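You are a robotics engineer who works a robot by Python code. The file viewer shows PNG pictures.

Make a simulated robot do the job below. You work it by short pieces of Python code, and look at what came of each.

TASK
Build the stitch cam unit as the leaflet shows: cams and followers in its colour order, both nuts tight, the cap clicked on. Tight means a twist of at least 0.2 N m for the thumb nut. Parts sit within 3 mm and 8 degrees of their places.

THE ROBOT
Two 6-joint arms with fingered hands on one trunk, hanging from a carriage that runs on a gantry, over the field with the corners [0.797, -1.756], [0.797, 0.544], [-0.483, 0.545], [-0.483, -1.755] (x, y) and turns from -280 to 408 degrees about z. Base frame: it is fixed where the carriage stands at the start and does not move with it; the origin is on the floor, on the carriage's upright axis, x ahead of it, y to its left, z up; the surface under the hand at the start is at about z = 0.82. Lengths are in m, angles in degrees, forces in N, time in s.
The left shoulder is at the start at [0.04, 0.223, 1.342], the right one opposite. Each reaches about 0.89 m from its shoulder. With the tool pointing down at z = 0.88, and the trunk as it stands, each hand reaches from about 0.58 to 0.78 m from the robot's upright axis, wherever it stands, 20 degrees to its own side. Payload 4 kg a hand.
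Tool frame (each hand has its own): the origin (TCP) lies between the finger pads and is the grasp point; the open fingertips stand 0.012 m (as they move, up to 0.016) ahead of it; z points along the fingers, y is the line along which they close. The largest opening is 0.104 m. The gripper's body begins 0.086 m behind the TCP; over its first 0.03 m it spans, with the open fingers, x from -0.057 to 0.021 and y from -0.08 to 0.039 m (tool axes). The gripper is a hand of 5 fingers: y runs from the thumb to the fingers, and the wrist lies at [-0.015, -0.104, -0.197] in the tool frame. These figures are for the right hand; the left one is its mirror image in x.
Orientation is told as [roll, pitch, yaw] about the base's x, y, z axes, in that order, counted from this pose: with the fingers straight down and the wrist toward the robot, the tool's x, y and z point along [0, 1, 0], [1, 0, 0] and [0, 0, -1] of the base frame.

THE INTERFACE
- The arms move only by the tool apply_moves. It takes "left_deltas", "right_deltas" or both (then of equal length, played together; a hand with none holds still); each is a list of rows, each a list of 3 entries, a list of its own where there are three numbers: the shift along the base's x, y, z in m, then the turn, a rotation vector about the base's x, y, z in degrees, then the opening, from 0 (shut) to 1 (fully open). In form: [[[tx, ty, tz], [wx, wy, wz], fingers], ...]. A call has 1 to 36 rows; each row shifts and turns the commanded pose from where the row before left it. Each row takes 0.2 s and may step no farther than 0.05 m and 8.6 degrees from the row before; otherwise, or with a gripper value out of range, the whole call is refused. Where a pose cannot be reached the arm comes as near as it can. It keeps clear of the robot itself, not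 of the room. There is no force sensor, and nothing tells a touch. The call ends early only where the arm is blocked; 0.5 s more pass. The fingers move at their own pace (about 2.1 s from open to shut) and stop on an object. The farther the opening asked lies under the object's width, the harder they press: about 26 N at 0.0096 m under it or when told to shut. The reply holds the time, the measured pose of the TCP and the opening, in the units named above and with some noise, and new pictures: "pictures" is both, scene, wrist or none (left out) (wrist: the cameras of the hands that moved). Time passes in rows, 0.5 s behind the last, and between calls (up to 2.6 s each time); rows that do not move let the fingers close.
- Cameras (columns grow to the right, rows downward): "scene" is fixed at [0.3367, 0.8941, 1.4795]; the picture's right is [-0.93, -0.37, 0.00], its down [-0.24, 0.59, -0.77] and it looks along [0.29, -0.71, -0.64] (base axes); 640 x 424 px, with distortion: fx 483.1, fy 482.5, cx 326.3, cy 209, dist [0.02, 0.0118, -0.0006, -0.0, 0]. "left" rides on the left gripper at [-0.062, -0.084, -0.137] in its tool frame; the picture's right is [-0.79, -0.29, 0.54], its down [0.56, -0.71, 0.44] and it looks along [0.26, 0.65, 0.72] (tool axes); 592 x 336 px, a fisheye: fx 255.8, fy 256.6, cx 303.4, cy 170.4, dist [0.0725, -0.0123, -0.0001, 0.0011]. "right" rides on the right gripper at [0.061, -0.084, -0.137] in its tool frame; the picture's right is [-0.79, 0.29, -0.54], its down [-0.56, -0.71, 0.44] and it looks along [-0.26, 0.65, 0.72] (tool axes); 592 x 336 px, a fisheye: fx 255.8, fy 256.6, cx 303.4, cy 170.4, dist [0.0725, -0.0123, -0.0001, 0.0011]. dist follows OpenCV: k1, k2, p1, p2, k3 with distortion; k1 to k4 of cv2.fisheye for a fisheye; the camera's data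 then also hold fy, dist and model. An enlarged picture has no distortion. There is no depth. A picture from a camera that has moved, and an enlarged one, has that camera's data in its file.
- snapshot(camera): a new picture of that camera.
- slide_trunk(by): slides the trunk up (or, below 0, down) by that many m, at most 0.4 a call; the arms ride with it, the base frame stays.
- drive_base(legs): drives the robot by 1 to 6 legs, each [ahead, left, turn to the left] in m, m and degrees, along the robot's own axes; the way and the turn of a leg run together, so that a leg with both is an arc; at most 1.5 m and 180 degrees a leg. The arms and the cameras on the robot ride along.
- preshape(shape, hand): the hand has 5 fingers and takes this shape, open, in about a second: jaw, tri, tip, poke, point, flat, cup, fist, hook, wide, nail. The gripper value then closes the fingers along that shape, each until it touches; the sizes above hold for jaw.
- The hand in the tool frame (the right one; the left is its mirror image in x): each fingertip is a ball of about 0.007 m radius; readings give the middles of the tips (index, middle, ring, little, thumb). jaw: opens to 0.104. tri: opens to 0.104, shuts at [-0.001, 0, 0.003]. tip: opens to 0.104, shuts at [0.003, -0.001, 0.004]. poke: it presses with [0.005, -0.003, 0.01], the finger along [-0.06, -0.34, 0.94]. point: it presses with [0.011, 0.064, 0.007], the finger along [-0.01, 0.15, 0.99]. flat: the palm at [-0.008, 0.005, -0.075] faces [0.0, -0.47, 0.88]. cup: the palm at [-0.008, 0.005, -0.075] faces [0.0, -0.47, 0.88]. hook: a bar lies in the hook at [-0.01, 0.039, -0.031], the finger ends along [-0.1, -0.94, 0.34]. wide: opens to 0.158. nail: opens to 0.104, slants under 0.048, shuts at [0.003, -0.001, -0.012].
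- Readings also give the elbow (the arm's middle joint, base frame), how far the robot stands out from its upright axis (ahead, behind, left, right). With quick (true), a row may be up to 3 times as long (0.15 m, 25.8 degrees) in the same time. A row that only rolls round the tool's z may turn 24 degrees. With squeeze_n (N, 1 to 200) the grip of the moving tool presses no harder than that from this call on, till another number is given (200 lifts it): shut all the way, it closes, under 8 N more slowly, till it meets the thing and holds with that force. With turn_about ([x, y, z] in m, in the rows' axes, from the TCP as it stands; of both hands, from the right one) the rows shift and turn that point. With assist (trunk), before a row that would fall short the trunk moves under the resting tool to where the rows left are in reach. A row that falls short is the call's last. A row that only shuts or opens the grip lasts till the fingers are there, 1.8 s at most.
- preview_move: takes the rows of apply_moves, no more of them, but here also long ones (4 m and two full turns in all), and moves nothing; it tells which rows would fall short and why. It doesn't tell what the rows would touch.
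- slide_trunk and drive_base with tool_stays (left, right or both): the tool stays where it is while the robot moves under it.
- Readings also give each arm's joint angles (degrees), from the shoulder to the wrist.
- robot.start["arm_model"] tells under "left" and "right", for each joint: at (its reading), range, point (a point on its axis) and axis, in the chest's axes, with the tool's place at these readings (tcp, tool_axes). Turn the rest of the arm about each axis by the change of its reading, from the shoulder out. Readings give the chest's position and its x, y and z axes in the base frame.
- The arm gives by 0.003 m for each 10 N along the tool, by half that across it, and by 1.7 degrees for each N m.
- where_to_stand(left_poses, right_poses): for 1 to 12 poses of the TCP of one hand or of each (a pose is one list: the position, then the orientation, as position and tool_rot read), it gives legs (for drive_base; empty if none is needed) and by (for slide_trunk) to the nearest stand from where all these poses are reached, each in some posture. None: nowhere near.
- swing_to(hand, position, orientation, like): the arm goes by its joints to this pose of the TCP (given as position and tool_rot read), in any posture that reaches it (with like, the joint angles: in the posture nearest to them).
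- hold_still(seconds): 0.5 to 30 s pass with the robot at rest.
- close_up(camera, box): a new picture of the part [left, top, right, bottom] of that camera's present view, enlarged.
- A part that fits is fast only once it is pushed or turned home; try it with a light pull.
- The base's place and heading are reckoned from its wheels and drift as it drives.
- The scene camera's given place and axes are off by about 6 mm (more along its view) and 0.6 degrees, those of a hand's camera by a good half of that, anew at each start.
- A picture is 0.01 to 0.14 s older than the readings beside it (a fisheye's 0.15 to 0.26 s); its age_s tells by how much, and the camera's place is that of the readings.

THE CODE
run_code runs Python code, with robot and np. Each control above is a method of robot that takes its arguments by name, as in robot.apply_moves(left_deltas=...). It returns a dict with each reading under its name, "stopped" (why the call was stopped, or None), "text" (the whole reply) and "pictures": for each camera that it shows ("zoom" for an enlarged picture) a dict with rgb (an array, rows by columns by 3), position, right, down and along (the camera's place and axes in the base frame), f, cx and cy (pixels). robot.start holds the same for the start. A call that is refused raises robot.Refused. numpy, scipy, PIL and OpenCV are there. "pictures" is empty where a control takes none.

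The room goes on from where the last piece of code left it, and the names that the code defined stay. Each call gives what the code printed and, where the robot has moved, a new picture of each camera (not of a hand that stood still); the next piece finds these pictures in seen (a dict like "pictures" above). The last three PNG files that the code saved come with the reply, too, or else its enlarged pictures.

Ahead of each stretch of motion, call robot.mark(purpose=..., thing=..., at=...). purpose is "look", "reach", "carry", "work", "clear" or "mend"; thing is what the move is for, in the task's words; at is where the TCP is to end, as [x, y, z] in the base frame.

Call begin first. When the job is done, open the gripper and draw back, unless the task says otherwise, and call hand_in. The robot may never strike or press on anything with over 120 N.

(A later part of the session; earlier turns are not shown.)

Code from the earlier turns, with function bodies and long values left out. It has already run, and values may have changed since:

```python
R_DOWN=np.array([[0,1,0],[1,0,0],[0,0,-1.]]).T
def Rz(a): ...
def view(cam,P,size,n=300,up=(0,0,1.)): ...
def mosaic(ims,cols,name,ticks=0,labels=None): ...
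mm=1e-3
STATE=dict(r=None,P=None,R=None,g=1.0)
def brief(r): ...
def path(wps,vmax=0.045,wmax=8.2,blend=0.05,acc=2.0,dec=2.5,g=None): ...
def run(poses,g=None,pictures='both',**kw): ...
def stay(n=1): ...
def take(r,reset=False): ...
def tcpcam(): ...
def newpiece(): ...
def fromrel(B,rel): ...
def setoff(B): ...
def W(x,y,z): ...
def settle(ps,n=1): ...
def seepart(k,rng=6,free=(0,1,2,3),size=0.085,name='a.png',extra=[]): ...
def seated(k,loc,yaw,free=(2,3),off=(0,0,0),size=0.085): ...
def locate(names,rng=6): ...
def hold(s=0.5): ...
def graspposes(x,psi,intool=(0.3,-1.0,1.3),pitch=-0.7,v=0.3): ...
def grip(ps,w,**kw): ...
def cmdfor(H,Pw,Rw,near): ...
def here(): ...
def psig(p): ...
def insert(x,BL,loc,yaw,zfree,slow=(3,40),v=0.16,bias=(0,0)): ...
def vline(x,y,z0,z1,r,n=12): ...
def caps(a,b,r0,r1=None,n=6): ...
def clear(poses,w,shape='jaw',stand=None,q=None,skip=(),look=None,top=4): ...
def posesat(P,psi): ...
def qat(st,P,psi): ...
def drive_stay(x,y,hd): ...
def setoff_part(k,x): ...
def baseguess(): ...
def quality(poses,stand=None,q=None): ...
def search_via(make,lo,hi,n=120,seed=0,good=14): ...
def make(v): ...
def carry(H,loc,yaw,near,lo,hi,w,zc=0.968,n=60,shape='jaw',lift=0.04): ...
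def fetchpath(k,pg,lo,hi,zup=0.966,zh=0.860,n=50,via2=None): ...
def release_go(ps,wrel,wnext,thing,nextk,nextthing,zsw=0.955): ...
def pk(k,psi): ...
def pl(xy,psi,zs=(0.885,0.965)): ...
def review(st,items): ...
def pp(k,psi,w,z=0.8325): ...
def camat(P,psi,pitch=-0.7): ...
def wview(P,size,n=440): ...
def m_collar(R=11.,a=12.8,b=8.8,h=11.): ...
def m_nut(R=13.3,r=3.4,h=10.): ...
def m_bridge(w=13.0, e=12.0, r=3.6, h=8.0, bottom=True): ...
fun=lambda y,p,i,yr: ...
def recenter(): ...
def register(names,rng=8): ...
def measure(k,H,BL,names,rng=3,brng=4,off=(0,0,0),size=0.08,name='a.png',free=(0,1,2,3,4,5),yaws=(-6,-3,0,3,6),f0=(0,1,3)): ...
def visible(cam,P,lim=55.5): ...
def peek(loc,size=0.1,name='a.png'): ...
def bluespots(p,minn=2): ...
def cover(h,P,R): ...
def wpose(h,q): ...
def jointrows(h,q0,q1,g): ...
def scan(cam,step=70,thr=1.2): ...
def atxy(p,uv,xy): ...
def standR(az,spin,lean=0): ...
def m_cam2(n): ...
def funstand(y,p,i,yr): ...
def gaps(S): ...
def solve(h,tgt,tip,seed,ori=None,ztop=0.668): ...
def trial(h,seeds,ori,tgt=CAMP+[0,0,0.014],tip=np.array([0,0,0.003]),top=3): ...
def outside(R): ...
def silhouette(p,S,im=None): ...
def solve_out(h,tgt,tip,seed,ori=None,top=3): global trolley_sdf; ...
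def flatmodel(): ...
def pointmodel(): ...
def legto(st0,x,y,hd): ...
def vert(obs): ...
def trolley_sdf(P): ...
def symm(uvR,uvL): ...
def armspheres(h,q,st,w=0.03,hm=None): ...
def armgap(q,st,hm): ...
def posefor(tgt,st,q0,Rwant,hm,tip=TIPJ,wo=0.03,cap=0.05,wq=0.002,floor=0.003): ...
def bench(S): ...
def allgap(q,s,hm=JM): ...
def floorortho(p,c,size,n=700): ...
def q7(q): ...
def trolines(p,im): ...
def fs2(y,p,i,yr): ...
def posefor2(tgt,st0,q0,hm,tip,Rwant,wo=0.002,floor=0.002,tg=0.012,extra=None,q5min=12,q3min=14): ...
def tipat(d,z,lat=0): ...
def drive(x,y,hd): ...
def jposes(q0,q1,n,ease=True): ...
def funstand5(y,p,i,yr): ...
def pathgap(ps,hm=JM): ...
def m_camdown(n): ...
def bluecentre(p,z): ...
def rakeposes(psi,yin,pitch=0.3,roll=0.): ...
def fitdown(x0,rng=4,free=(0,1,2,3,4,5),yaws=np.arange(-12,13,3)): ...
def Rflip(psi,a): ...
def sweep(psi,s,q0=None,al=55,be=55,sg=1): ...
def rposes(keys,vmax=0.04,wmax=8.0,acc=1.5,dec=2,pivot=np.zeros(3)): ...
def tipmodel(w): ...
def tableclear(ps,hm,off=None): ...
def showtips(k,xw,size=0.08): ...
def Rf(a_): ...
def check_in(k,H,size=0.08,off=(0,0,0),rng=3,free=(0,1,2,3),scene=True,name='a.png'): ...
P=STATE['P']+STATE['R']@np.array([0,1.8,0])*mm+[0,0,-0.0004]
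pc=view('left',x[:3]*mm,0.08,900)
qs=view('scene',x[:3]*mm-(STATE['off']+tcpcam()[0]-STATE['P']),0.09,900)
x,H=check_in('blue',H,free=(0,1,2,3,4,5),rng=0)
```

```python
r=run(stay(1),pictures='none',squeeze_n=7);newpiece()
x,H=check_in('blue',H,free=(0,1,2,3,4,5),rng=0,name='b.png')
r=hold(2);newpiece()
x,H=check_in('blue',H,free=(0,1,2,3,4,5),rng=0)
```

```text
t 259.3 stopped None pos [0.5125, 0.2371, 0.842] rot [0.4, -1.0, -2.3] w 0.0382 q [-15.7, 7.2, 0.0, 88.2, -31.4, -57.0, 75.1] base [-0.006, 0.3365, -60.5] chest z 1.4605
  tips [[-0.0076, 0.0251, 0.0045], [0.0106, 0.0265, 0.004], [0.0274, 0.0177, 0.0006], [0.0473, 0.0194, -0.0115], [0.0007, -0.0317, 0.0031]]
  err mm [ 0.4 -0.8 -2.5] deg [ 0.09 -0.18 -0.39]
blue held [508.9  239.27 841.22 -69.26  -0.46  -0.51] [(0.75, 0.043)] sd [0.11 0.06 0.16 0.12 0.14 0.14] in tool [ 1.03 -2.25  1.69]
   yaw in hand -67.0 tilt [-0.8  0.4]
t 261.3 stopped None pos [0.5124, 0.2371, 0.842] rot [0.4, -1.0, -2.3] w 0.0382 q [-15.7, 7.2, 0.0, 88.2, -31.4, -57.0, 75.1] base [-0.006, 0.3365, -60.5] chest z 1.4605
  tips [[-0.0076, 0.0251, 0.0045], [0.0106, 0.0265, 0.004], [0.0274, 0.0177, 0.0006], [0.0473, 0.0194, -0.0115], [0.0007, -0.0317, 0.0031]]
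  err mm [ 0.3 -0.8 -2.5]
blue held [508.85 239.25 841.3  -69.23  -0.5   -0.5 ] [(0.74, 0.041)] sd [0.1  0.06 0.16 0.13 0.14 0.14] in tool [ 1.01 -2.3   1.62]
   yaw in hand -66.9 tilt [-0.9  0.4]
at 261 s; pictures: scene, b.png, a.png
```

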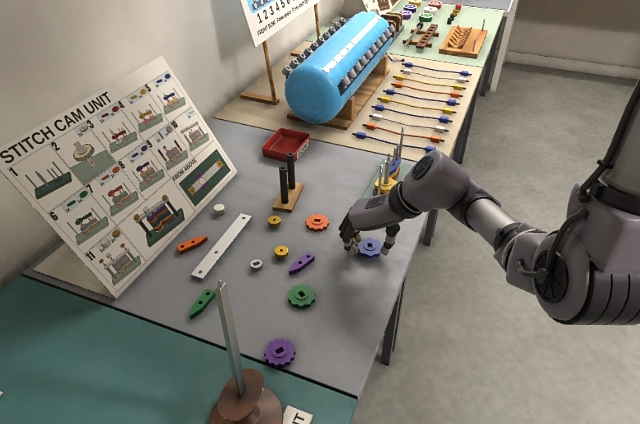

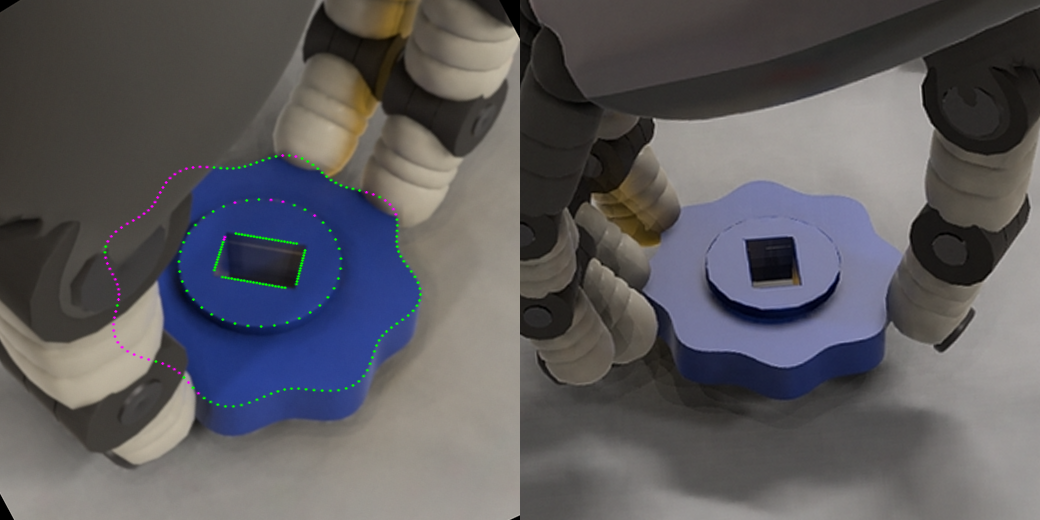

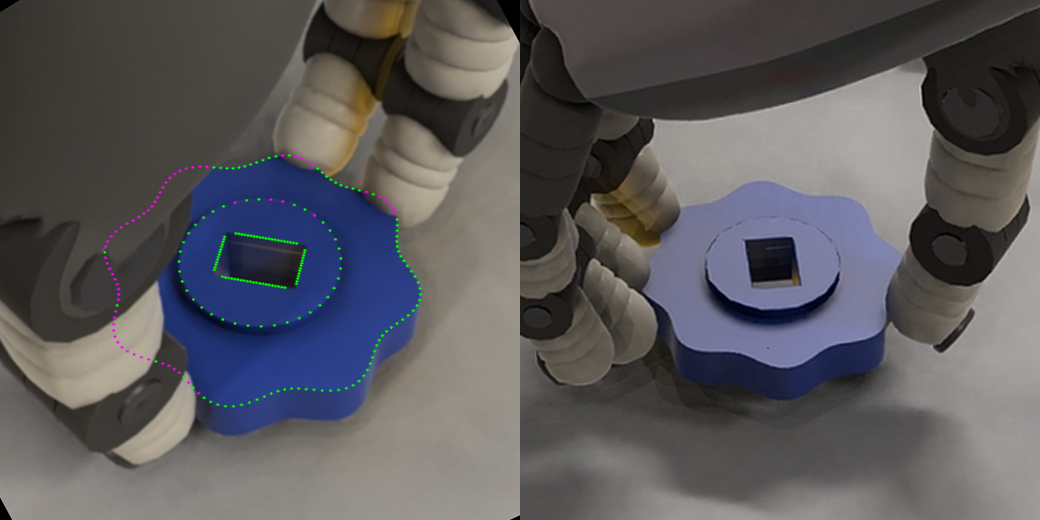

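```python
ps=carry(H,(0,0,123),90,-22,(0.49,0.17,-20),(0.53,0.21,-8),0.042,n=20)
m_=quality(ps);print(m_)
if m_[0]>5:
    r=run(ps);r=hold()
    x,H,BL,rel=measure('blue',H,baseguess(),['B','D','pin1','pin2','stud2','C'])
```

```text
to [0.5346 0.0604 0.9599] -22.8
via [  0.52    0.17  -12.898] margin 23 dq 7 rows 10 length 0.25
rows 10 margin 23@8 dq 7 err 0.0000 q [  7.   0.  91. -24. -68.  41.] | fingers-stud1 16@5, thumb-shaft 18@9, fingers-shaft 23@7, thumb-stud1 27@6 | sight arm 94, barrel 60, cam 125
(np.float64(23.124095997708352), np.float64(7.4749787084193))
t 263.8 stopped None pos [0.5332, 0.0583, 0.9601] rot [0.8, -0.2, -22.8] w 0.0382 q [6.8, 0.0, 0.0, 90.5, -24.1, -68.5, 40.6] base [-0.006, 0.3365, -60.5] chest z 1.4605
  tips [[-0.0076, 0.0251, 0.0045], [0.0106, 0.0265, 0.004], [0.0274, 0.0177, 0.0006], [0.0473, 0.0194, -0.0115], [0.0007, -0.0317, 0.0031]]
  err mm [-1.4 -2.1  0.2] deg [ 0.02  0.19 -0.04]
t 264.3 stopped None pos [0.5331, 0.0584, 0.9601] rot [0.8, -0.3, -22.8] w 0.0382 q [6.7, 0.0, 0.0, 90.6, -24.1, -68.5, 40.6] base [-0.006, 0.3365, -60.5] chest z 1.4605
  tips [[-0.0076, 0.0251, 0.0045], [0.0106, 0.0265, 0.004], [0.0274, 0.0177, 0.0006], [0.0473, 0.0194, -0.0115], [0.0007, -0.0317, 0.0031]]
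  err mm [-1.5 -2.   0.2]
left base [529.82  61.51 834.19  -0.     0.2    0.08] sd [0.03 0.02 0.06 0.02 0.02 0.03] {'B': 1.0, 'D': 1.0, 'pin1': 0.69, 'pin2': 0.53, 'stud2': 1.0, 'C': 1.0}
hand [ -0.03  -0.13 123.31 -89.75  -0.1    0.12] [(0.75, 0.039)] scene [  0.11  -1.12 123.31 -89.85  -0.1    0.12] [(0.82, 0.049)] tri [ -0.2   -0.23 123.77] gap 0.28
blue JOINT rel [ -0.3   -0.22 123.83 -90.04  -0.12   0.63] [(0.74, 0.093), (0.7, 0.105)] sd [0.02 0.02 0.02 0.12 0.06 0.07] in tool [ 0.74 -2.6   1.09]
at 264 s; pictures: scene, left, a.png
```

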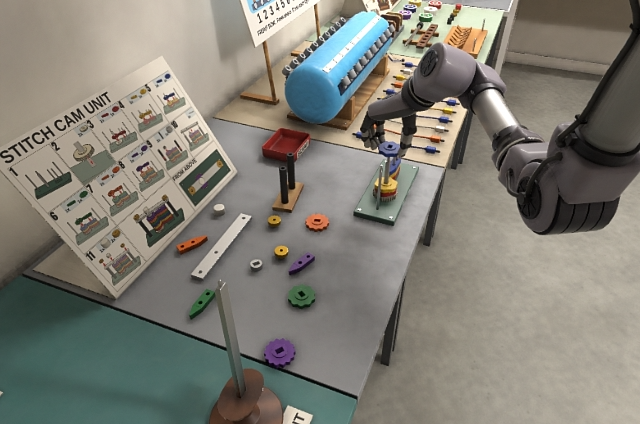

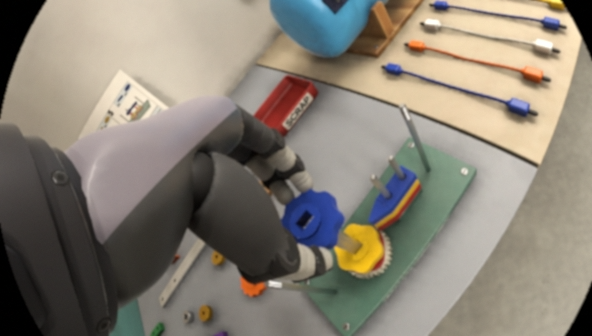

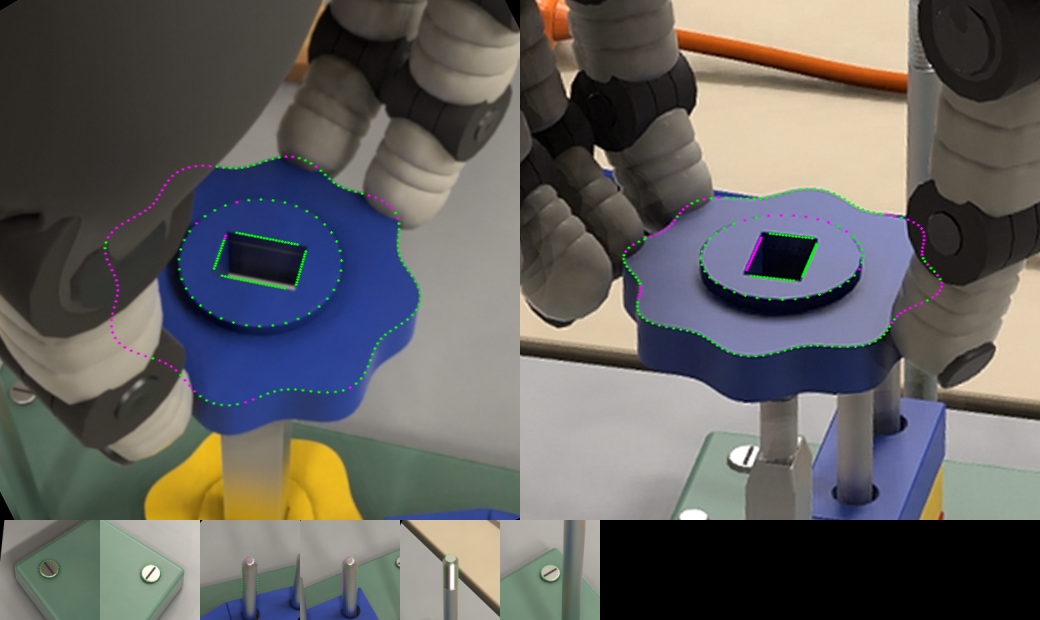

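```python
setoff(BL)
ps=insert(x,BL,(0,0,44.6),-90,3,slow=(3,42),bias=(0,0.2));clear(ps,0.042,skip=('shaft',))
r=run(ps,pictures='none');r=hold()
def after(k,H,names,off=(0,0,0),name='a.png'):
    return measure(k,H,baseguess(),names,rng=2,off=off,name=name)
x,H,BL,rel=after('blue',H,['B','D','pin1','pin2','stud2','C'])
```

```text
offset cmd-world [1.5 0.7 0.7] 0.06
insert delta [  0.2   0.7 -79.2] 0.04 [ 0.12 -0.63  0.  ]
rows 10 margin 23@0 dq 3 err 0.0000 q [  7.   0.  75. -29. -54.  49.] | palm-stud1 22@9, fingers-pin1 31@9, thumb-stud1 41@4, fingers-stud1 43@9
t 266.5 stopped None pos [0.5344, 0.0591, 0.8797] rot [1.2, -0.7, -22.8] w 0.0382 q [6.8, 0.2, 0.0, 74.8, -28.2, -54.3, 48.5] base [-0.006, 0.3365, -60.5] chest z 1.4605
  tips [[-0.0083, 0.0265, 0.004], [0.0106, 0.0265, 0.004], [0.0274, 0.0177, 0.0006], [0.0473, 0.0194, -0.0115], [0.0003, -0.0318, 0.0033]]
  err mm [-0.4 -2.  -1. ] deg [ 0.08  0.2  -0.08]
t 267.0 stopped None pos [0.5343, 0.0593, 0.88] rot [1.1, -0.8, -22.8] w 0.0382 q [6.6, 0.2, 0.0, 75.0, -28.2, -54.3, 48.5] base [-0.006, 0.3365, -60.5] chest z 1.4605
  tips [[-0.0083, 0.0265, 0.004], [0.0106, 0.0265, 0.004], [0.0274, 0.0177, 0.0006], [0.0473, 0.0194, -0.0115], [0.0003, -0.0318, 0.0033]]
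  err mm [-0.5 -1.8 -0.7]
left base [530.87  62.1  833.65  -0.18   0.13   0.12] sd [0.13 0.05 0.08 0.05 0.03 0.03] {'D': 1.0, 'pin1': 0.94, 'pin2': 0.81, 'stud2': 0.94, 'C': 1.0}
hand [ -0.46   0.67  44.3  -89.19   0.04   0.19] [(0.54, 0.079)] scene [ -0.13   0.93  44.3  -90.05   0.04   0.19] [(0.57, 0.071)] tri [-0.15  0.71 44.06] gap 0.20
blue JOINT rel [ -0.14   0.69  44.11 -89.7    0.03  -0.07] [(0.5, 0.115), (0.55, 0.082)] sd [0.02 0.02 0.03 0.12 0.06 0.09] in tool [ 0.44 -2.33  1.29]
at 267 s; pictures: scene, left, a.png
```

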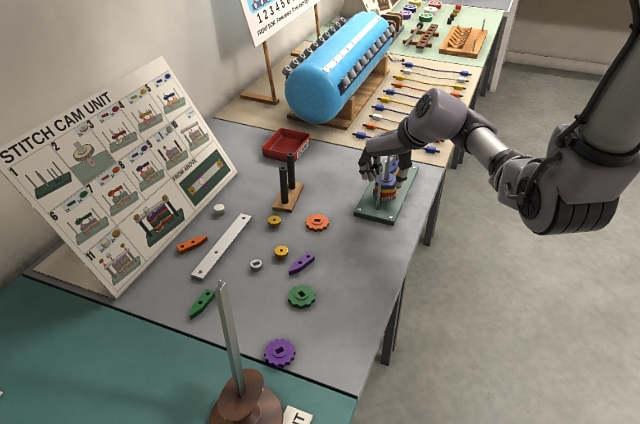

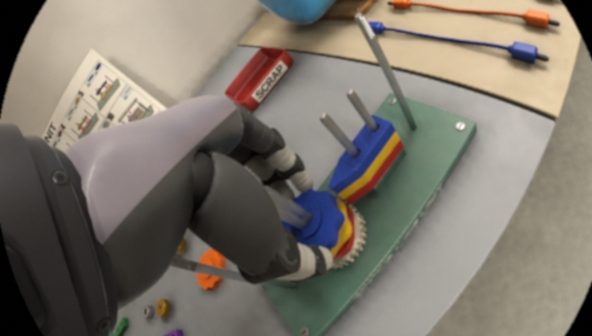

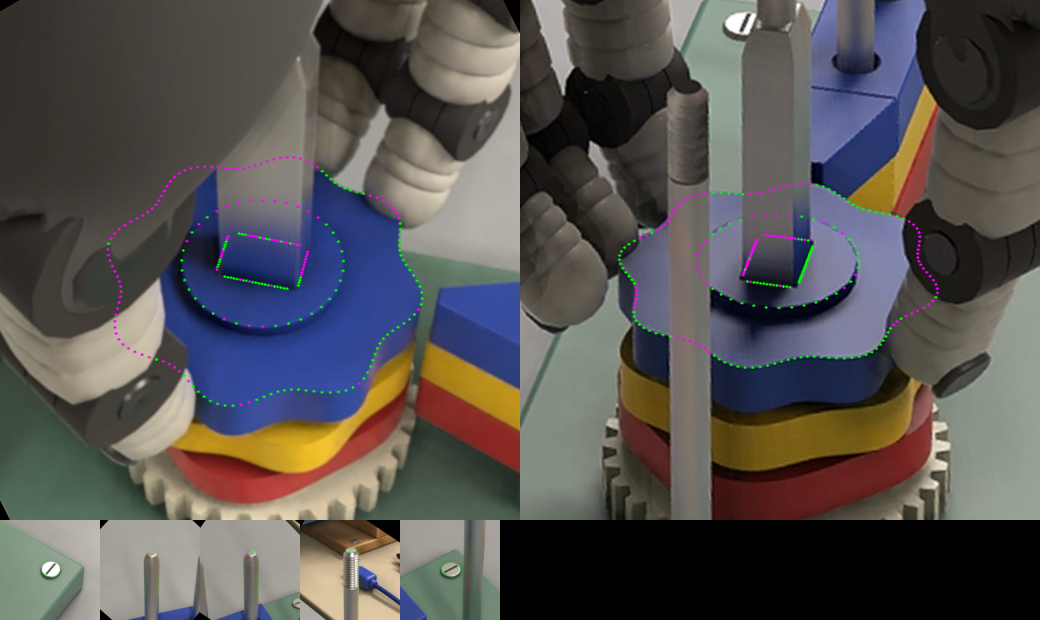

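```python
setoff(BL)
ps=fetchpath('green',57.8,(0.5,0.18,0),(0.6,0.32,45),n=40);clear(ps,0.06,skip=('shaft',));clear(ps[:6],0.058)
with Sim() as s_:
    s_.go(ps);Hs=(np.array([1,-1.5,1.3])*mm,R_DOWN.T@Rz(-90));ps2=carry(Hs,(0,0,123),90,0,(0.5,0.17,0),(0.6,0.3,45),0.042,n=30)
```

```text
offset cmd-world [1.7 0.1 1. ] 0.03
via [0.55  0.18  0.388] margin 18 dq 8 rows 16 length 0.45
rows 16 margin 18@12 dq 8 err 0.0000 q [-15.  25.  85.  -8. -90. 122.] | thumb-stud1 26@4, palm-stud1 29@0, fingers-pin1 35@0, fingers-stud1 41@4
rows 6 margin 23@2 dq 8 err 0.0000 q [ -4.   8. 102. -25. -79.  61.] | palm-shaft 20@0, thumb-shaft 22@0, thumb-stud1 25@4, fingers-shaft 27@0
to [0.5345 0.0607 0.9596] 0.0
via [ 0.557  0.172 27.794] margin 17 dq 8 rows 13 length 0.38
rows 13 margin 17@4 dq 8 err 0.0000 q [ 11.  -3.  84. -36. -77.  63.] | thumb-stud1 13@8, thumb-shaft 19@12, fingers-shaft 23@12, fingers-stud1 31@9 | sight arm 120, barrel 74, cam 141
at 267 s; pictures: none, as the robot has not moved
```

```python
r=release_go(ps,0.058,0.064,'blue cam','green','green cam');r=hold()
i0=seated('blue',(0,0,44),-90)
x=seepart('green',extra=[i0],name='b.png');setoff_part('green',x)
ps,H=graspposes(x,x[3]+90,intool=(1.0,-0.5,0.5),v=0.25)
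n=len(ps);r=run(ps+[ps[-1]]*3,[STATE['g']]*(n+1)+[0.039/0.104]*2,pictures='none',squeeze_n=9)
x,H=check_in('green',H,free=(0,1,2,3,4,5))
```

```text
t 268.4 stopped None pos [0.5338, 0.0609, 0.8802] rot [1.2, -0.7, -22.8] w 0.0583 q [6.7, 0.2, 0.0, 75.0, -28.2, -54.3, 48.5] base [-0.006, 0.3365, -60.5] chest z 1.4605
  tips [[-0.0084, 0.0372, 0.0046], [0.0105, 0.0356, 0.004], [0.029, 0.036, 0.0001], [0.05, 0.0362, -0.0126], [-0.0003, -0.0369, 0.0028]]
  err mm [-1.  -0.2 -0.5] deg [ 0.08  0.2  -0.08]
t 272.0 stopped None pos [0.5874, 0.3916, 0.8604] rot [-0.1, -0.4, 57.5] w 0.0639 q [-14.9, 25.0, 0.0, 85.3, -7.6, -89.4, 121.8] base [-0.006, 0.3365, -60.5] chest z 1.4605
  tips [[-0.0089, 0.0375, 0.0043], [0.0105, 0.037, 0.0037], [0.029, 0.0393, -0.0006], [0.0511, 0.0403, -0.0123], [0.0007, -0.0397, 0.0033]]
  err mm [ 0.  -0.9 -0.6] deg [-0.31  0.08 -0.34]
t 272.5 stopped None pos [0.5872, 0.3917, 0.8605] rot [-0.2, -0.4, 57.5] w 0.0639 q [-15.0, 25.0, 0.0, 85.4, -7.7, -89.4, 121.8] base [-0.006, 0.3365, -60.5] chest z 1.4605
  tips [[-0.0089, 0.0375, 0.0043], [0.0105, 0.037, 0.0037], [0.029, 0.0393, -0.0006], [0.0511, 0.0403, -0.0123], [0.0007, -0.0397, 0.0033]]
  err mm [-0.2 -0.8 -0.5]
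blue seated [  0.     0.    44.39 -91.16   0.     0.  ] [(0.1, 0.177)]
green [585.17 391.97 829.65 -32.32   0.     0.  ] vs plan [-0.43  0.14  0.22 -0.1 ] [(0.93, 0.056)] sd [0.02 0.08 0.11 0.09] in tool [ 0.45 -0.32 28.62]
offset [1.3 0.3 1.2] 0.4
grasp delta [  0.7   0.  -28.1] 0.3
t 274.5 stopped None pos [0.5892, 0.3915, 0.8312] rot [-0.1, -0.9, 57.7] w 0.0448 q [-12.1, 22.6, 0.0, 77.8, -10.3, -84.8, 122.2] base [-0.006, 0.3365, -60.5] chest z 1.46
  tips [[-0.0072, 0.029, 0.0041], [0.0102, 0.0276, 0.0041], [0.0279, 0.0267, -0.0001], [0.0491, 0.027, -0.0114], [-0.0002, -0.0333, 0.0028]]
  err mm [ 1.1 -1.  -1.7] deg [-0.14 -0.05 -0.48]
green held [585.2  390.58 831.57 -31.65   0.12   0.13] [(0.75, 0.06)] sd [0.02 0.15 0.19 0.14 0.15 0.18] in tool [ 2.29 -0.98  0.76]
   yaw in hand -89.4 tilt [0.2 0.8]
at 275 s; pictures: scene, left, b.png, a.png
```

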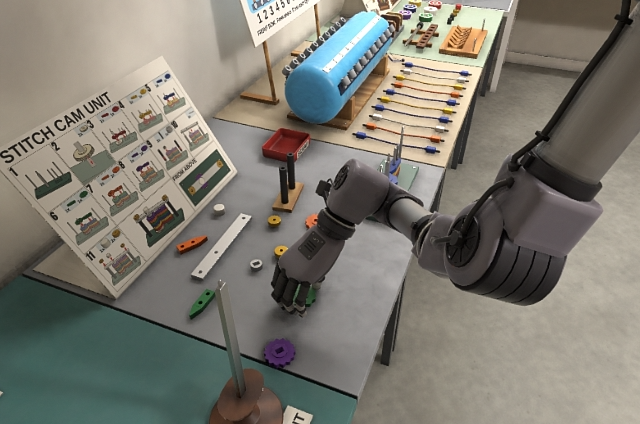

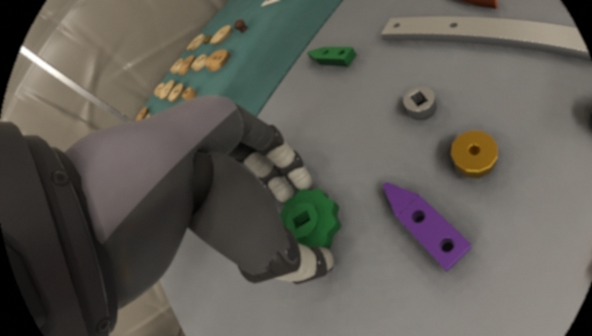

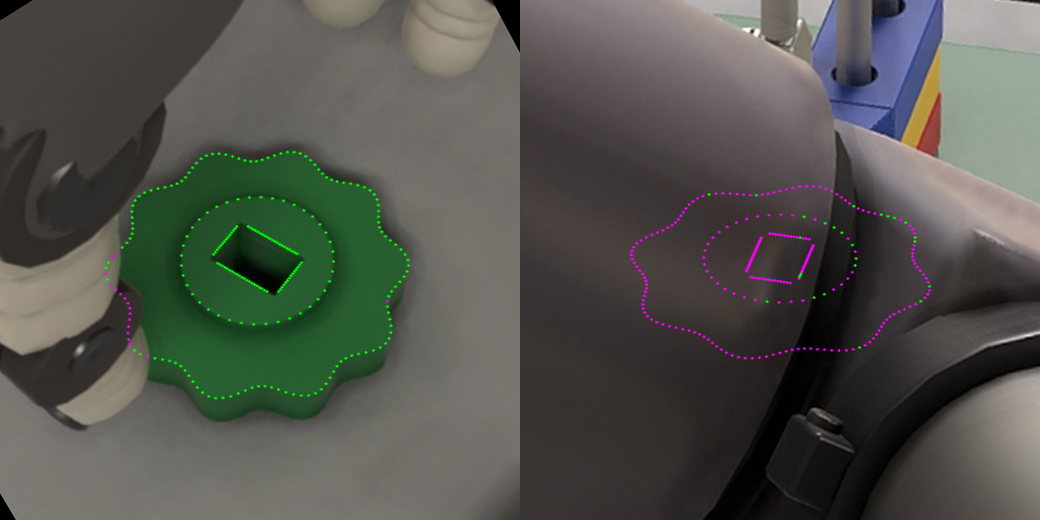

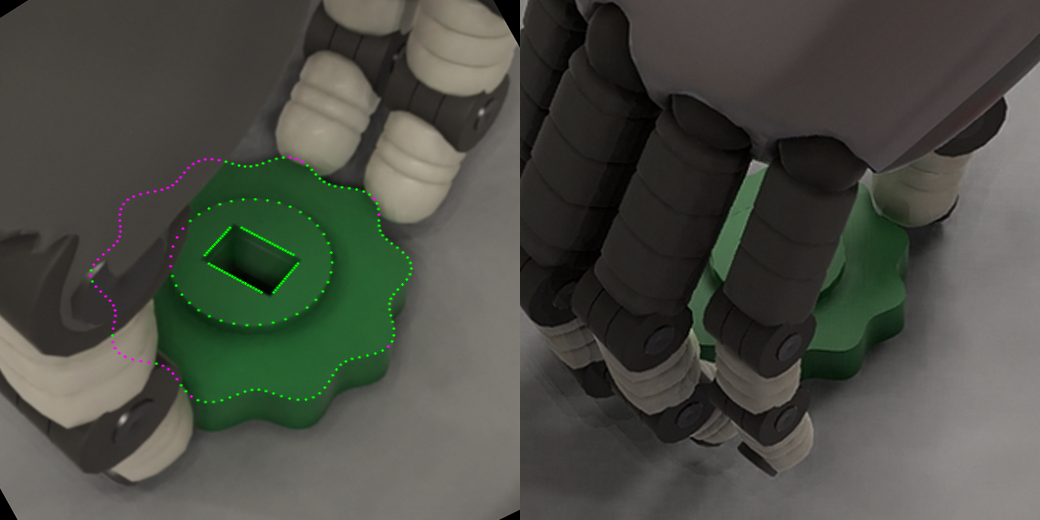

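```python
def now():
    r=robot.snapshot(camera='left');take(r);brief(r);newpiece();return r
now();x,H=check_in('green',H,free=(0,1,2,3,4,5))
```

```text
Traceback (most recent call last):
  File "code170", line 4, in <module>
    now();x,H=check_in('green',H,free=(0,1,2,3,4,5))
    ~~~^^
  File "code170", line 3, in now
    r=robot.snapshot(camera='left');take(r);brief(r);newpiece();return r
                                            ~~~~~^^^
KeyError: 'clock'
at 275 s; pictures: none, as the robot has not moved
```

```python
r=hold();newpiece();x,H=check_in('green',H,free=(0,1,2,3,4,5))
```

```text
t 275.0 stopped None pos [0.5889, 0.3917, 0.8309] rot [-0.1, -0.9, 57.7] w 0.0426 q [-12.1, 22.6, 0.0, 77.7, -10.4, -84.8, 122.2] base [-0.006, 0.3365, -60.5] chest z 1.46
  tips [[-0.0084, 0.0267, 0.0035], [0.0102, 0.0276, 0.0041], [0.0277, 0.023, 0.0003], [0.0476, 0.023, -0.0121], [0.0002, -0.0299, 0.0027]]
  err mm [ 0.8 -0.8 -2. ]
green held [585.15 391.8  831.48 -31.65  -0.18   0.17] [(0.71, 0.056)] sd [0.02 0.16 0.21 0.15 0.15 0.17] in tool [ 2.6  -0.03  0.57]
   yaw in hand -89.4 tilt [0.  1.1]
at 275 s; pictures: scene, a.png
```

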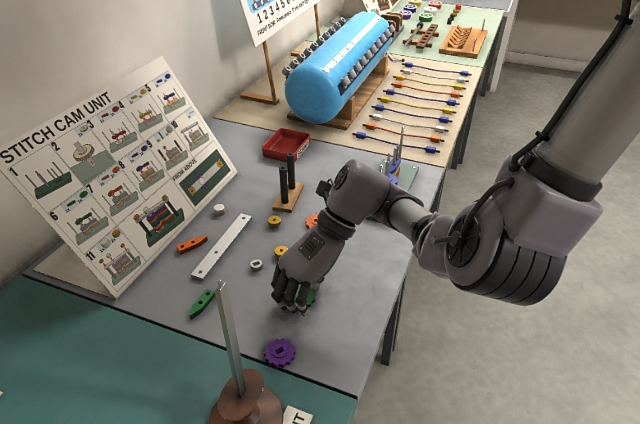

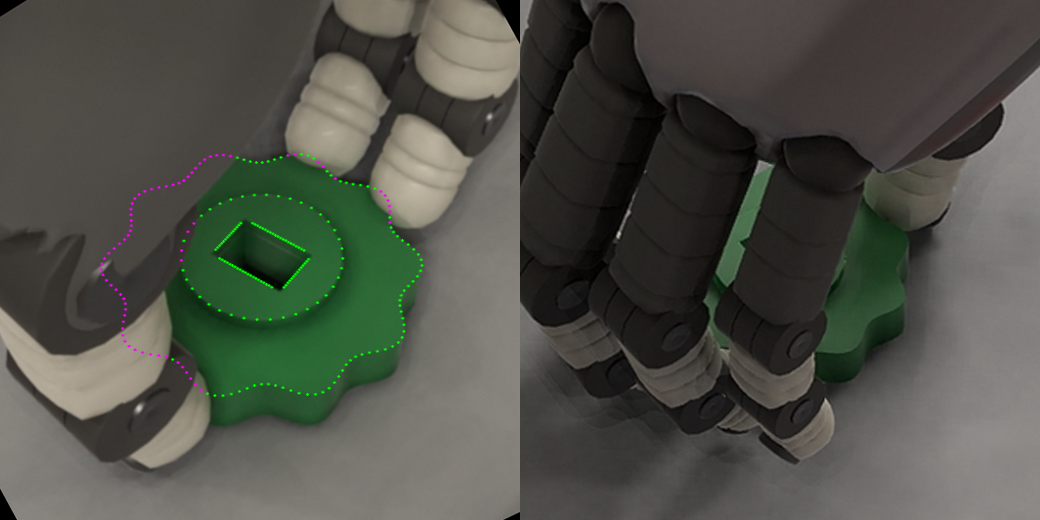

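```python
H=(H[0]+[0,0,0.0005],H[1])
ps=carry(H,(0,0,123),90,0,(0.54,0.17,10),(0.6,0.25,40),0.043,n=24)
m_=quality(ps);print(m_)
if m_[0]>5:
    robot.mark(purpose='carry',thing='green cam',at=[0.531,0.0616,0.890])
    r=run(ps);r=hold()
    x,H,BL,rel=measure('green',H,baseguess(),['B','D','pin1','pin2','stud2','C'])
```

```text
to [0.5325 0.0592 0.9596] -0.2
via [ 0.548  0.17  10.   ] margin 19 dq 9 rows 13 length 0.39
rows 13 margin 19@11 dq 9 err 0.0000 q [ 10.  -4.  84. -38. -76.  64.] | thumb-shaft 20@12, thumb-stud1 20@9, fingers-shaft 22@12, fingers-stud1 31@9 | sight arm 121, barrel 74, cam 141
(np.float64(18.955110177992957), np.float64(9.00333836009007))
t 278.1 stopped None pos [0.5313, 0.0576, 0.9583] rot [0.2, -1.2, -0.6] w 0.0418 q [10.6, -4.1, 0.0, 83.2, -37.9, -75.6, 63.7] base [-0.006, 0.3365, -60.5] chest z 1.46
  tips [[-0.0084, 0.0267, 0.0035], [0.0102, 0.0276, 0.0041], [0.0283, 0.0207, 0.0001], [0.0479, 0.0222, -0.0122], [0.0001, -0.0307, 0.0029]]
  err mm [-1.2 -1.6 -1.3] deg [ 0.23 -0.06 -0.41]
t 278.6 stopped None pos [0.5314, 0.0577, 0.9584] rot [0.1, -1.2, -0.5] w 0.0401 q [10.6, -4.1, 0.0, 83.3, -37.8, -75.6, 63.7] base [-0.006, 0.3365, -60.5] chest z 1.46
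  tips [[-0.0084, 0.0267, 0.0035], [0.0102, 0.0276, 0.0041], [0.0283, 0.0207, 0.0001], [0.0479, 0.0222, -0.0122], [0.0005, -0.0305, 0.0029]]
  err mm [-1.1 -1.5 -1.2]
left base [531.45  61.79 833.26   0.04   0.13   0.18] sd [0.03 0.02 0.08 0.02 0.02 0.04] {'B': 0.95, 'D': 1.0, 'pin1': 0.88, 'pin2': 0.75, 'stud2': 1.0, 'C': 0.1}
hand [ -2.16  -0.52 123.07 -90.93   0.05  -0.14] [(0.53, 0.076)] scene [ -1.55  -0.76 123.07 -91.77   0.05  -0.14] [(0.52, 0.107)] tri [ -1.83  -0.49 123.08] gap 0.55
green JOINT rel [ -1.49  -0.37 122.57 -90.36   3.2    0.57] [(0.38, 0.18), (0.82, 0.09)] sd [0.02 0.02 0.02 0.11 0.05 0.06] in tool [ 2.54 -0.38  1.56]
at 279 s; pictures: scene, left, a.png
```

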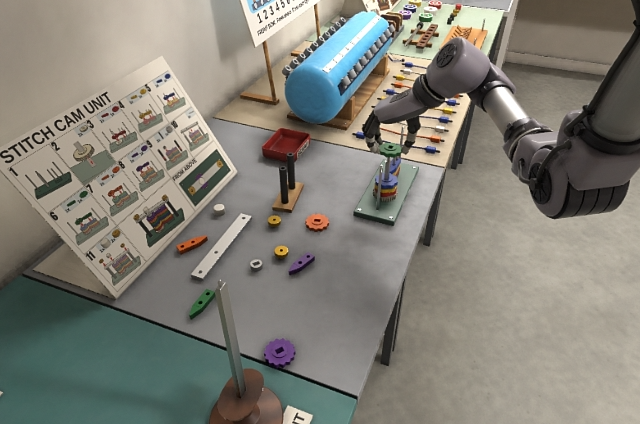

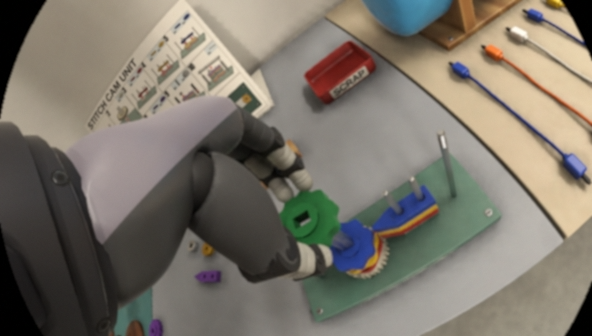

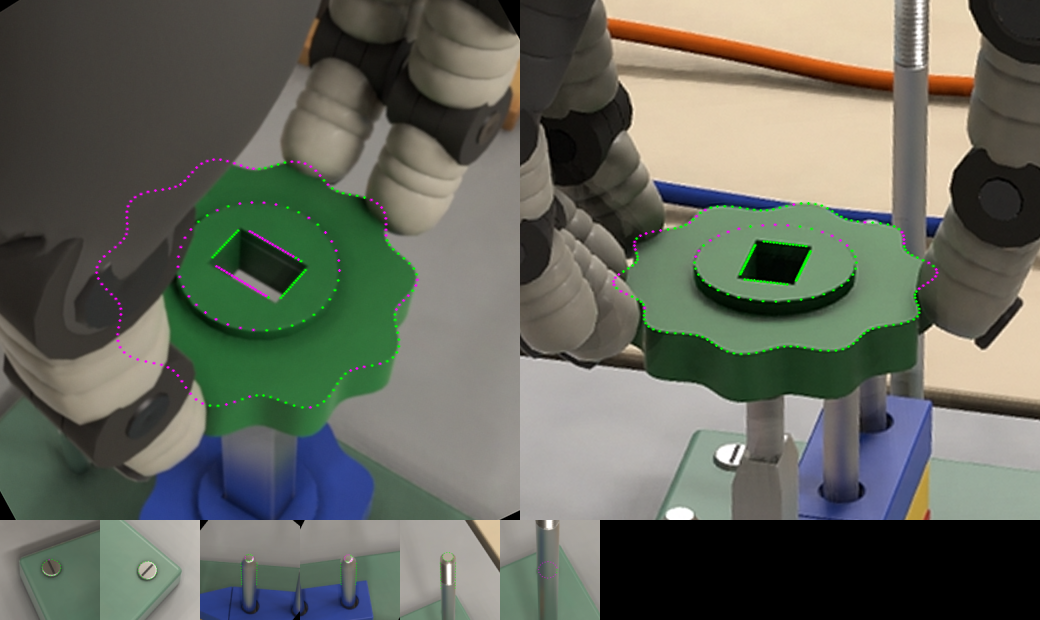

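```python
newpiece()
x,H,BL,rel=measure('green',H,BL,['B','D','pin1','pin2','stud2'],rng=1.5,brng=0,f0=(0,1,2,3,4,5))
```

```text
left base [531.45  61.8  833.24   0.04   0.14   0.18] sd [0.03 0.02 0.08 0.02 0.02 0.04] {'B': 0.95, 'D': 1.0, 'pin1': 0.84, 'pin2': 0.81, 'stud2': 1.0}
hand [ -1.28   0.02 121.9  -90.11   2.34  -0.15] [(0.69, 0.029)] scene [ -1.66   1.07 123.44 -90.01   3.24   0.35] [(0.84, 0.022)] tri [ -1.49  -0.25 122.51] gap 0.33
green JOINT rel [ -1.44  -0.3  122.55 -90.27   3.18   0.48] [(0.46, 0.155), (0.87, 0.073)] sd [0.02 0.02 0.02 0.1  0.05 0.06] in tool [ 2.6  -0.34  1.59]
at 279 s; pictures: a.png
```

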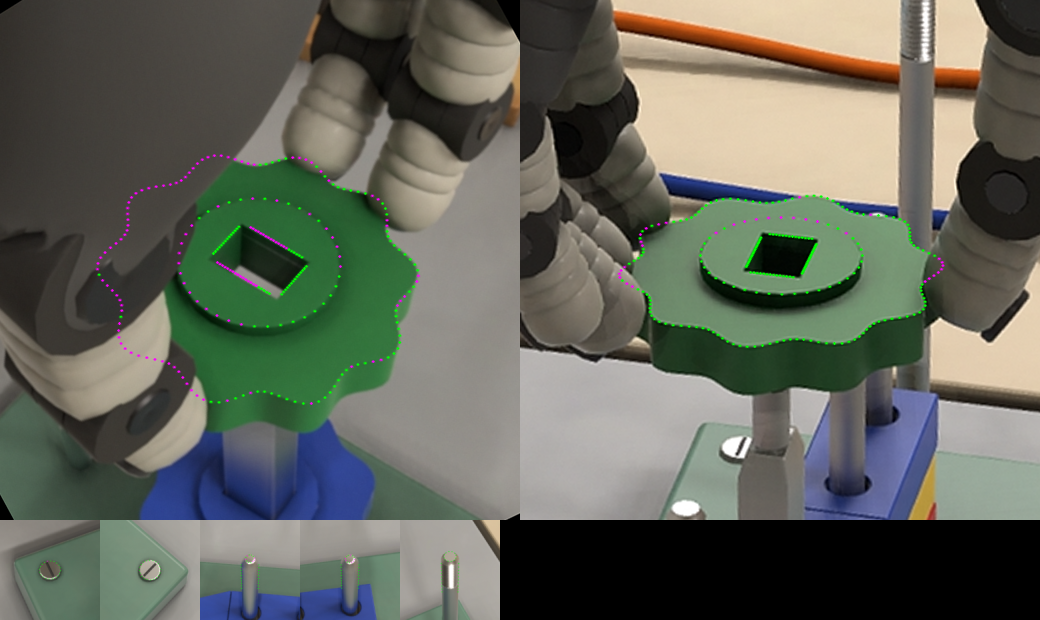

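```python
setoff(BL);rel[4]=2.8;rel[5]=0.25;x=fromrel(BL,rel)
ps=insert(x,BL,(0,0,55.6),-90,3.5,slow=(3,42));clear(ps,0.042,skip=('shaft',))
r=run(ps,pictures='none');r=hold()
x,H,BL,rel=after('green',H,['B','D','pin1','pin2','stud2'])
```

```text
offset cmd-world [2.4 0.6 1.1] 0.36
insert delta [  1.2   0.5 -66.8] 0.31 [-2.79 -0.27  0.  ]
rows 9 margin 20@0 dq 3 err 0.0000 q [  9.  -3.  72. -39. -64.  74.] | palm-stud1 19@8, fingers-stud1 21@8, fingers-pin1 43@8, thumb-pin1 49@7
t 280.8 stopped None pos [0.5337, 0.0584, 0.8929] rot [-2.9, -1.5, 0.1] w 0.0407 q [9.2, -2.7, 0.0, 72.1, -38.9, -63.4, 73.9] base [-0.006, 0.3365, -60.5] chest z 1.46
  tips [[-0.0074, 0.0257, 0.0037], [0.0102, 0.0276, 0.0041], [0.0283, 0.0207, 0.0001], [0.0473, 0.0211, -0.0119], [0.0007, -0.0312, 0.0029]]
  err mm [-0.1 -1.4  0.2] deg [-0.07 -0.1  -0.06]
t 281.3 stopped None pos [0.5337, 0.0585, 0.8929] rot [-2.9, -1.5, 0.0] w 0.0407 q [9.2, -2.7, 0.0, 72.1, -38.9, -63.4, 73.8] base [-0.006, 0.3365, -60.5] chest z 1.46
  tips [[-0.0074, 0.0257, 0.0037], [0.0102, 0.0276, 0.0041], [0.0283, 0.0207, 0.0001], [0.0473, 0.0211, -0.0119], [0.0009, -0.0305, 0.0035]]
  err mm [-0.1 -1.3  0.2]
left base [531.24  61.78 835.27   0.     0.15   0.14] sd [0.04 0.02 0.06 0.02 0.02 0.04] {'B': 0.95, 'D': 1.0, 'pin1': 0.94, 'pin2': 0.75, 'stud2': 0.97}
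hand [ -0.49   0.64  56.03 -89.93   0.07   0.16] [(0.44, 0.097)] scene [ -0.11   1.05  56.03 -89.67   0.07   0.16] [(0.63, 0.089)] tri [-0.15  0.76 55.74] gap 0.26
green JOINT rel [ -0.12   0.62  55.61 -90.04   0.18   0.78] [(0.45, 0.111), (0.6, 0.068)] sd [0.02 0.03 0.03 0.11 0.06 0.08] in tool [ 2.75 -0.92  1.98]
at 281 s; pictures: scene, left, a.png
```

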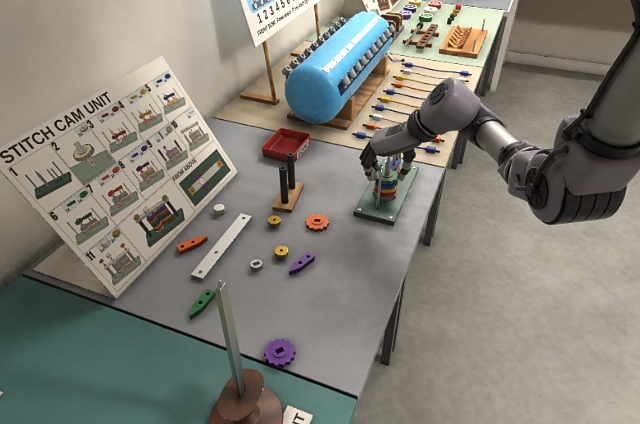

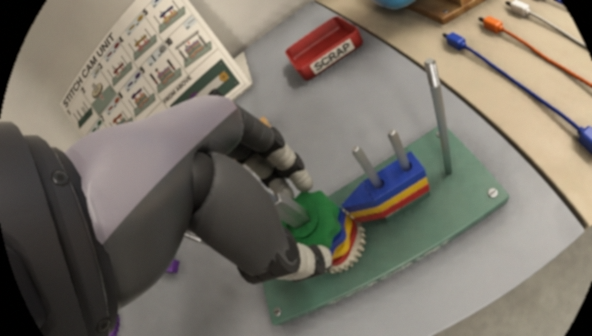

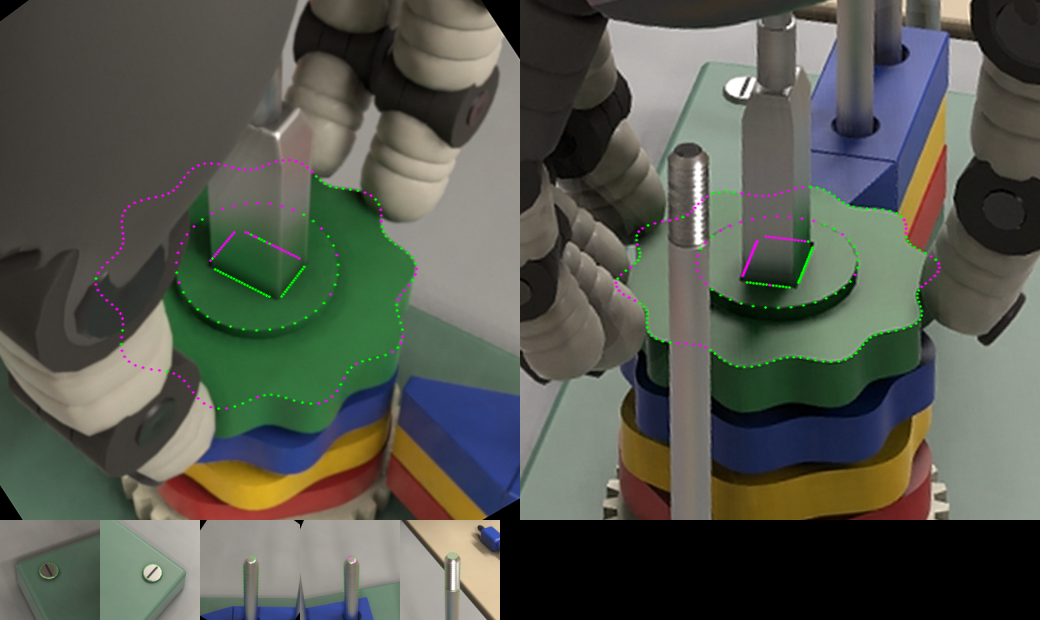

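```python
setoff(BL)
ps=fetchpath('fgreen',-2.6,(0.56,0.18,-15),(0.70,0.36,15),n=30);clear(ps,0.04,skip=('shaft',));clear(ps[:6],0.058)
with Sim() as s_:
    s_.go(ps);ps1=path([(W(0.7394,0.470,0.833),STATE['psi'],0.3,here())]);s_.go(ps1,0.036)
    Hs=(np.array([-5,0,1.6])*mm,R_DOWN.T@Rz(90));ps2=carry(Hs,(0,-66.7,103.4),90,0,(0.59,0.05,-10),(0.66,0.25,10),0.018,n=30)
    s_.go(ps2);ps3=path([(STATE['P']-[0,0,0.048],STATE['psi'],0.3,here())]);s_.go(ps3,0.018,top=6)
```

```text
offset cmd-world [1.7 0.3 0.7] 0.14
via [0.598 0.18  3.449] margin 17 dq 9 rows 16 length 0.56
rows 16 margin 20@2 dq 9 err 0.0000 q [-23.  46.  65.   8. -27.  75.] | thumb-stud1 17@3, fingers-stud1 20@0, palm-stud1 27@0, arm-pole 39@14
rows 6 margin 20@2 dq 7 err 0.0000 q [ -1.  14.  97. -20. -80.  67.] | thumb-stud1 18@4, thumb-shaft 23@0, fingers-shaft 26@0, palm-stud1 27@0
rows 5 margin 43@0 dq 3 err 0.0000 q [-18.  42.  56.   7. -23.  70.] | arm-pole 39@0, barrel-pole 90@4, fingers-leaflet 107@4, palm-pole 130@4
to [0.533  0.0001 0.94  ] 0.1
via [ 0.59   0.111 -7.004] margin 14 dq 8 rows 18 length 0.58
rows 18 margin 17@15 dq 8 err 0.0000 q [ 20.  -6.  67. -40. -72.  70.] | fingers-pin1 13@17, thumb-pin1 13@17, fingers-shaft 14@17, fingers-pin2 18@17 | sight arm 126, barrel 76, cam 143
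rows 6 margin 17@0 dq 3 err 0.0000 q [ 21.  -5.  56. -42. -64.  76.] | thumb-pin1 7@5, fingers-pin1 7@2, fingers-pin2 8@3, fingers-shaft 11@1, thumb-pin2 12@3, palm-shaft 25@5
at 281 s; pictures: none, as the robot has not moved
```

```python
r=release_go(ps,0.058,0.036,'green cam','fgreen','green follower');r=hold()
i0=seated('green',(0,0,55),-90)
x=seepart('fgreen',extra=[i0],name='b.png');setoff_part('fgreen',x)
ps,H=graspposes(x,x[3]-90,intool=(-5,0,1.2),v=0.25)
n=len(ps);r=run(ps+[ps[-1]]*4,[STATE['g']]*(n+1)+[0.012/0.104]*3,pictures='none',squeeze_n=10)
r=hold();x,H=check_in('fgreen',H,off=(0.008,0,0),free=(0,1,2,3))
```

```text
t 282.7 stopped None pos [0.5337, 0.0585, 0.893] rot [-2.9, -1.5, 0.0] w 0.0575 q [9.2, -2.7, 0.0, 72.1, -38.9, -63.4, 73.8] base [-0.006, 0.3365, -60.5] chest z 1.46
  tips [[-0.0084, 0.0347, 0.0037], [0.0095, 0.0357, 0.0032], [0.028, 0.0363, -0.0003], [0.0509, 0.0362, -0.0118], [0.0001, -0.0367, 0.0029]]
  err mm [-0.1 -1.3  0.3] deg [-0.07 -0.1  -0.16]
t 286.4 stopped None pos [0.7397, 0.4652, 0.8605] rot [-0.1, -0.7, -2.7] w 0.0366 q [-23.1, 45.6, 0.0, 64.9, 8.3, -27.4, 75.0] base [-0.006, 0.3365, -60.5] chest z 1.46
  tips [[-0.0081, 0.0255, 0.0038], [0.0099, 0.025, 0.004], [0.0281, 0.0253, 0.0], [0.0494, 0.0264, -0.0121], [0.0, -0.0258, 0.003]]
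  err mm [-1.4 -0.1 -0.2] deg [-0.1   0.   -0.24]
t 286.9 stopped None pos [0.7395, 0.4651, 0.8604] rot [-0.2, -0.7, -2.6] w 0.0366 q [-23.1, 45.6, 0.0, 64.9, 8.1, -27.4, 75.1] base [-0.006, 0.3365, -60.5] chest z 1.46
  tips [[-0.0081, 0.0255, 0.0038], [0.0099, 0.025, 0.004], [0.0281, 0.0253, 0.0], [0.0494, 0.0264, -0.0121], [0.0, -0.0258, 0.003]]
  err mm [-1.6 -0.2 -0.3]
green seated [  0.     0.    55.27 -86.41   0.     0.  ] [(0.26, 0.167)]
fgreen [739.28 465.64 829.73  87.57   0.     0.  ] vs plan [ 1.16  0.91 -2.53  0.13] [(0.57, 0.077)] sd [0.17 0.11 0.3  0.11] in tool [ 0.97  0.75 31.35]
offset [ 2.9  1.2 -1.9] 0.25
grasp delta [  1.4   5.9 -30.1] 0.1
t 289.6 stopped None pos [0.7416, 0.4698, 0.8315] rot [0.0, -0.7, -2.7] w 0.0185 q [-16.6, 41.4, 0.0, 54.7, 7.7, -22.2, 69.1] base [-0.006, 0.3365, -60.5] chest z 1.46
  tips [[-0.0068, 0.0142, 0.0041], [0.0097, 0.0149, 0.003], [0.0271, 0.0119, -0.0007], [0.046, 0.0125, -0.0112], [-0.0007, -0.0139, 0.0015]]
  err mm [-0.9 -1.4  1. ] deg [-0.03  0.02 -0.38]
t 290.1 stopped None pos [0.7416, 0.4698, 0.8315] rot [0.0, -0.7, -2.7] w 0.0184 q [-16.6, 41.4, 0.0, 54.7, 7.7, -22.2, 69.0] base [-0.006, 0.3365, -60.5] chest z 1.46
  tips [[-0.0068, 0.0142, 0.0041], [0.0097, 0.0149, 0.003], [0.0271, 0.0119, -0.0007], [0.046, 0.0125, -0.0112], [-0.0007, -0.0139, 0.0015]]
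  err mm [-0.9 -1.4  1. ]
fgreen held [743.21 465.09 829.18  85.7   -0.04   0.  ] [(0.45, 0.066)] sd [0.17 0.08 0.24 0.11] in tool [-5.    1.55  1.73]
   yaw in hand 88.4 tilt [0.  0.7]
at 290 s; pictures: scene, left, b.png, a.png
```

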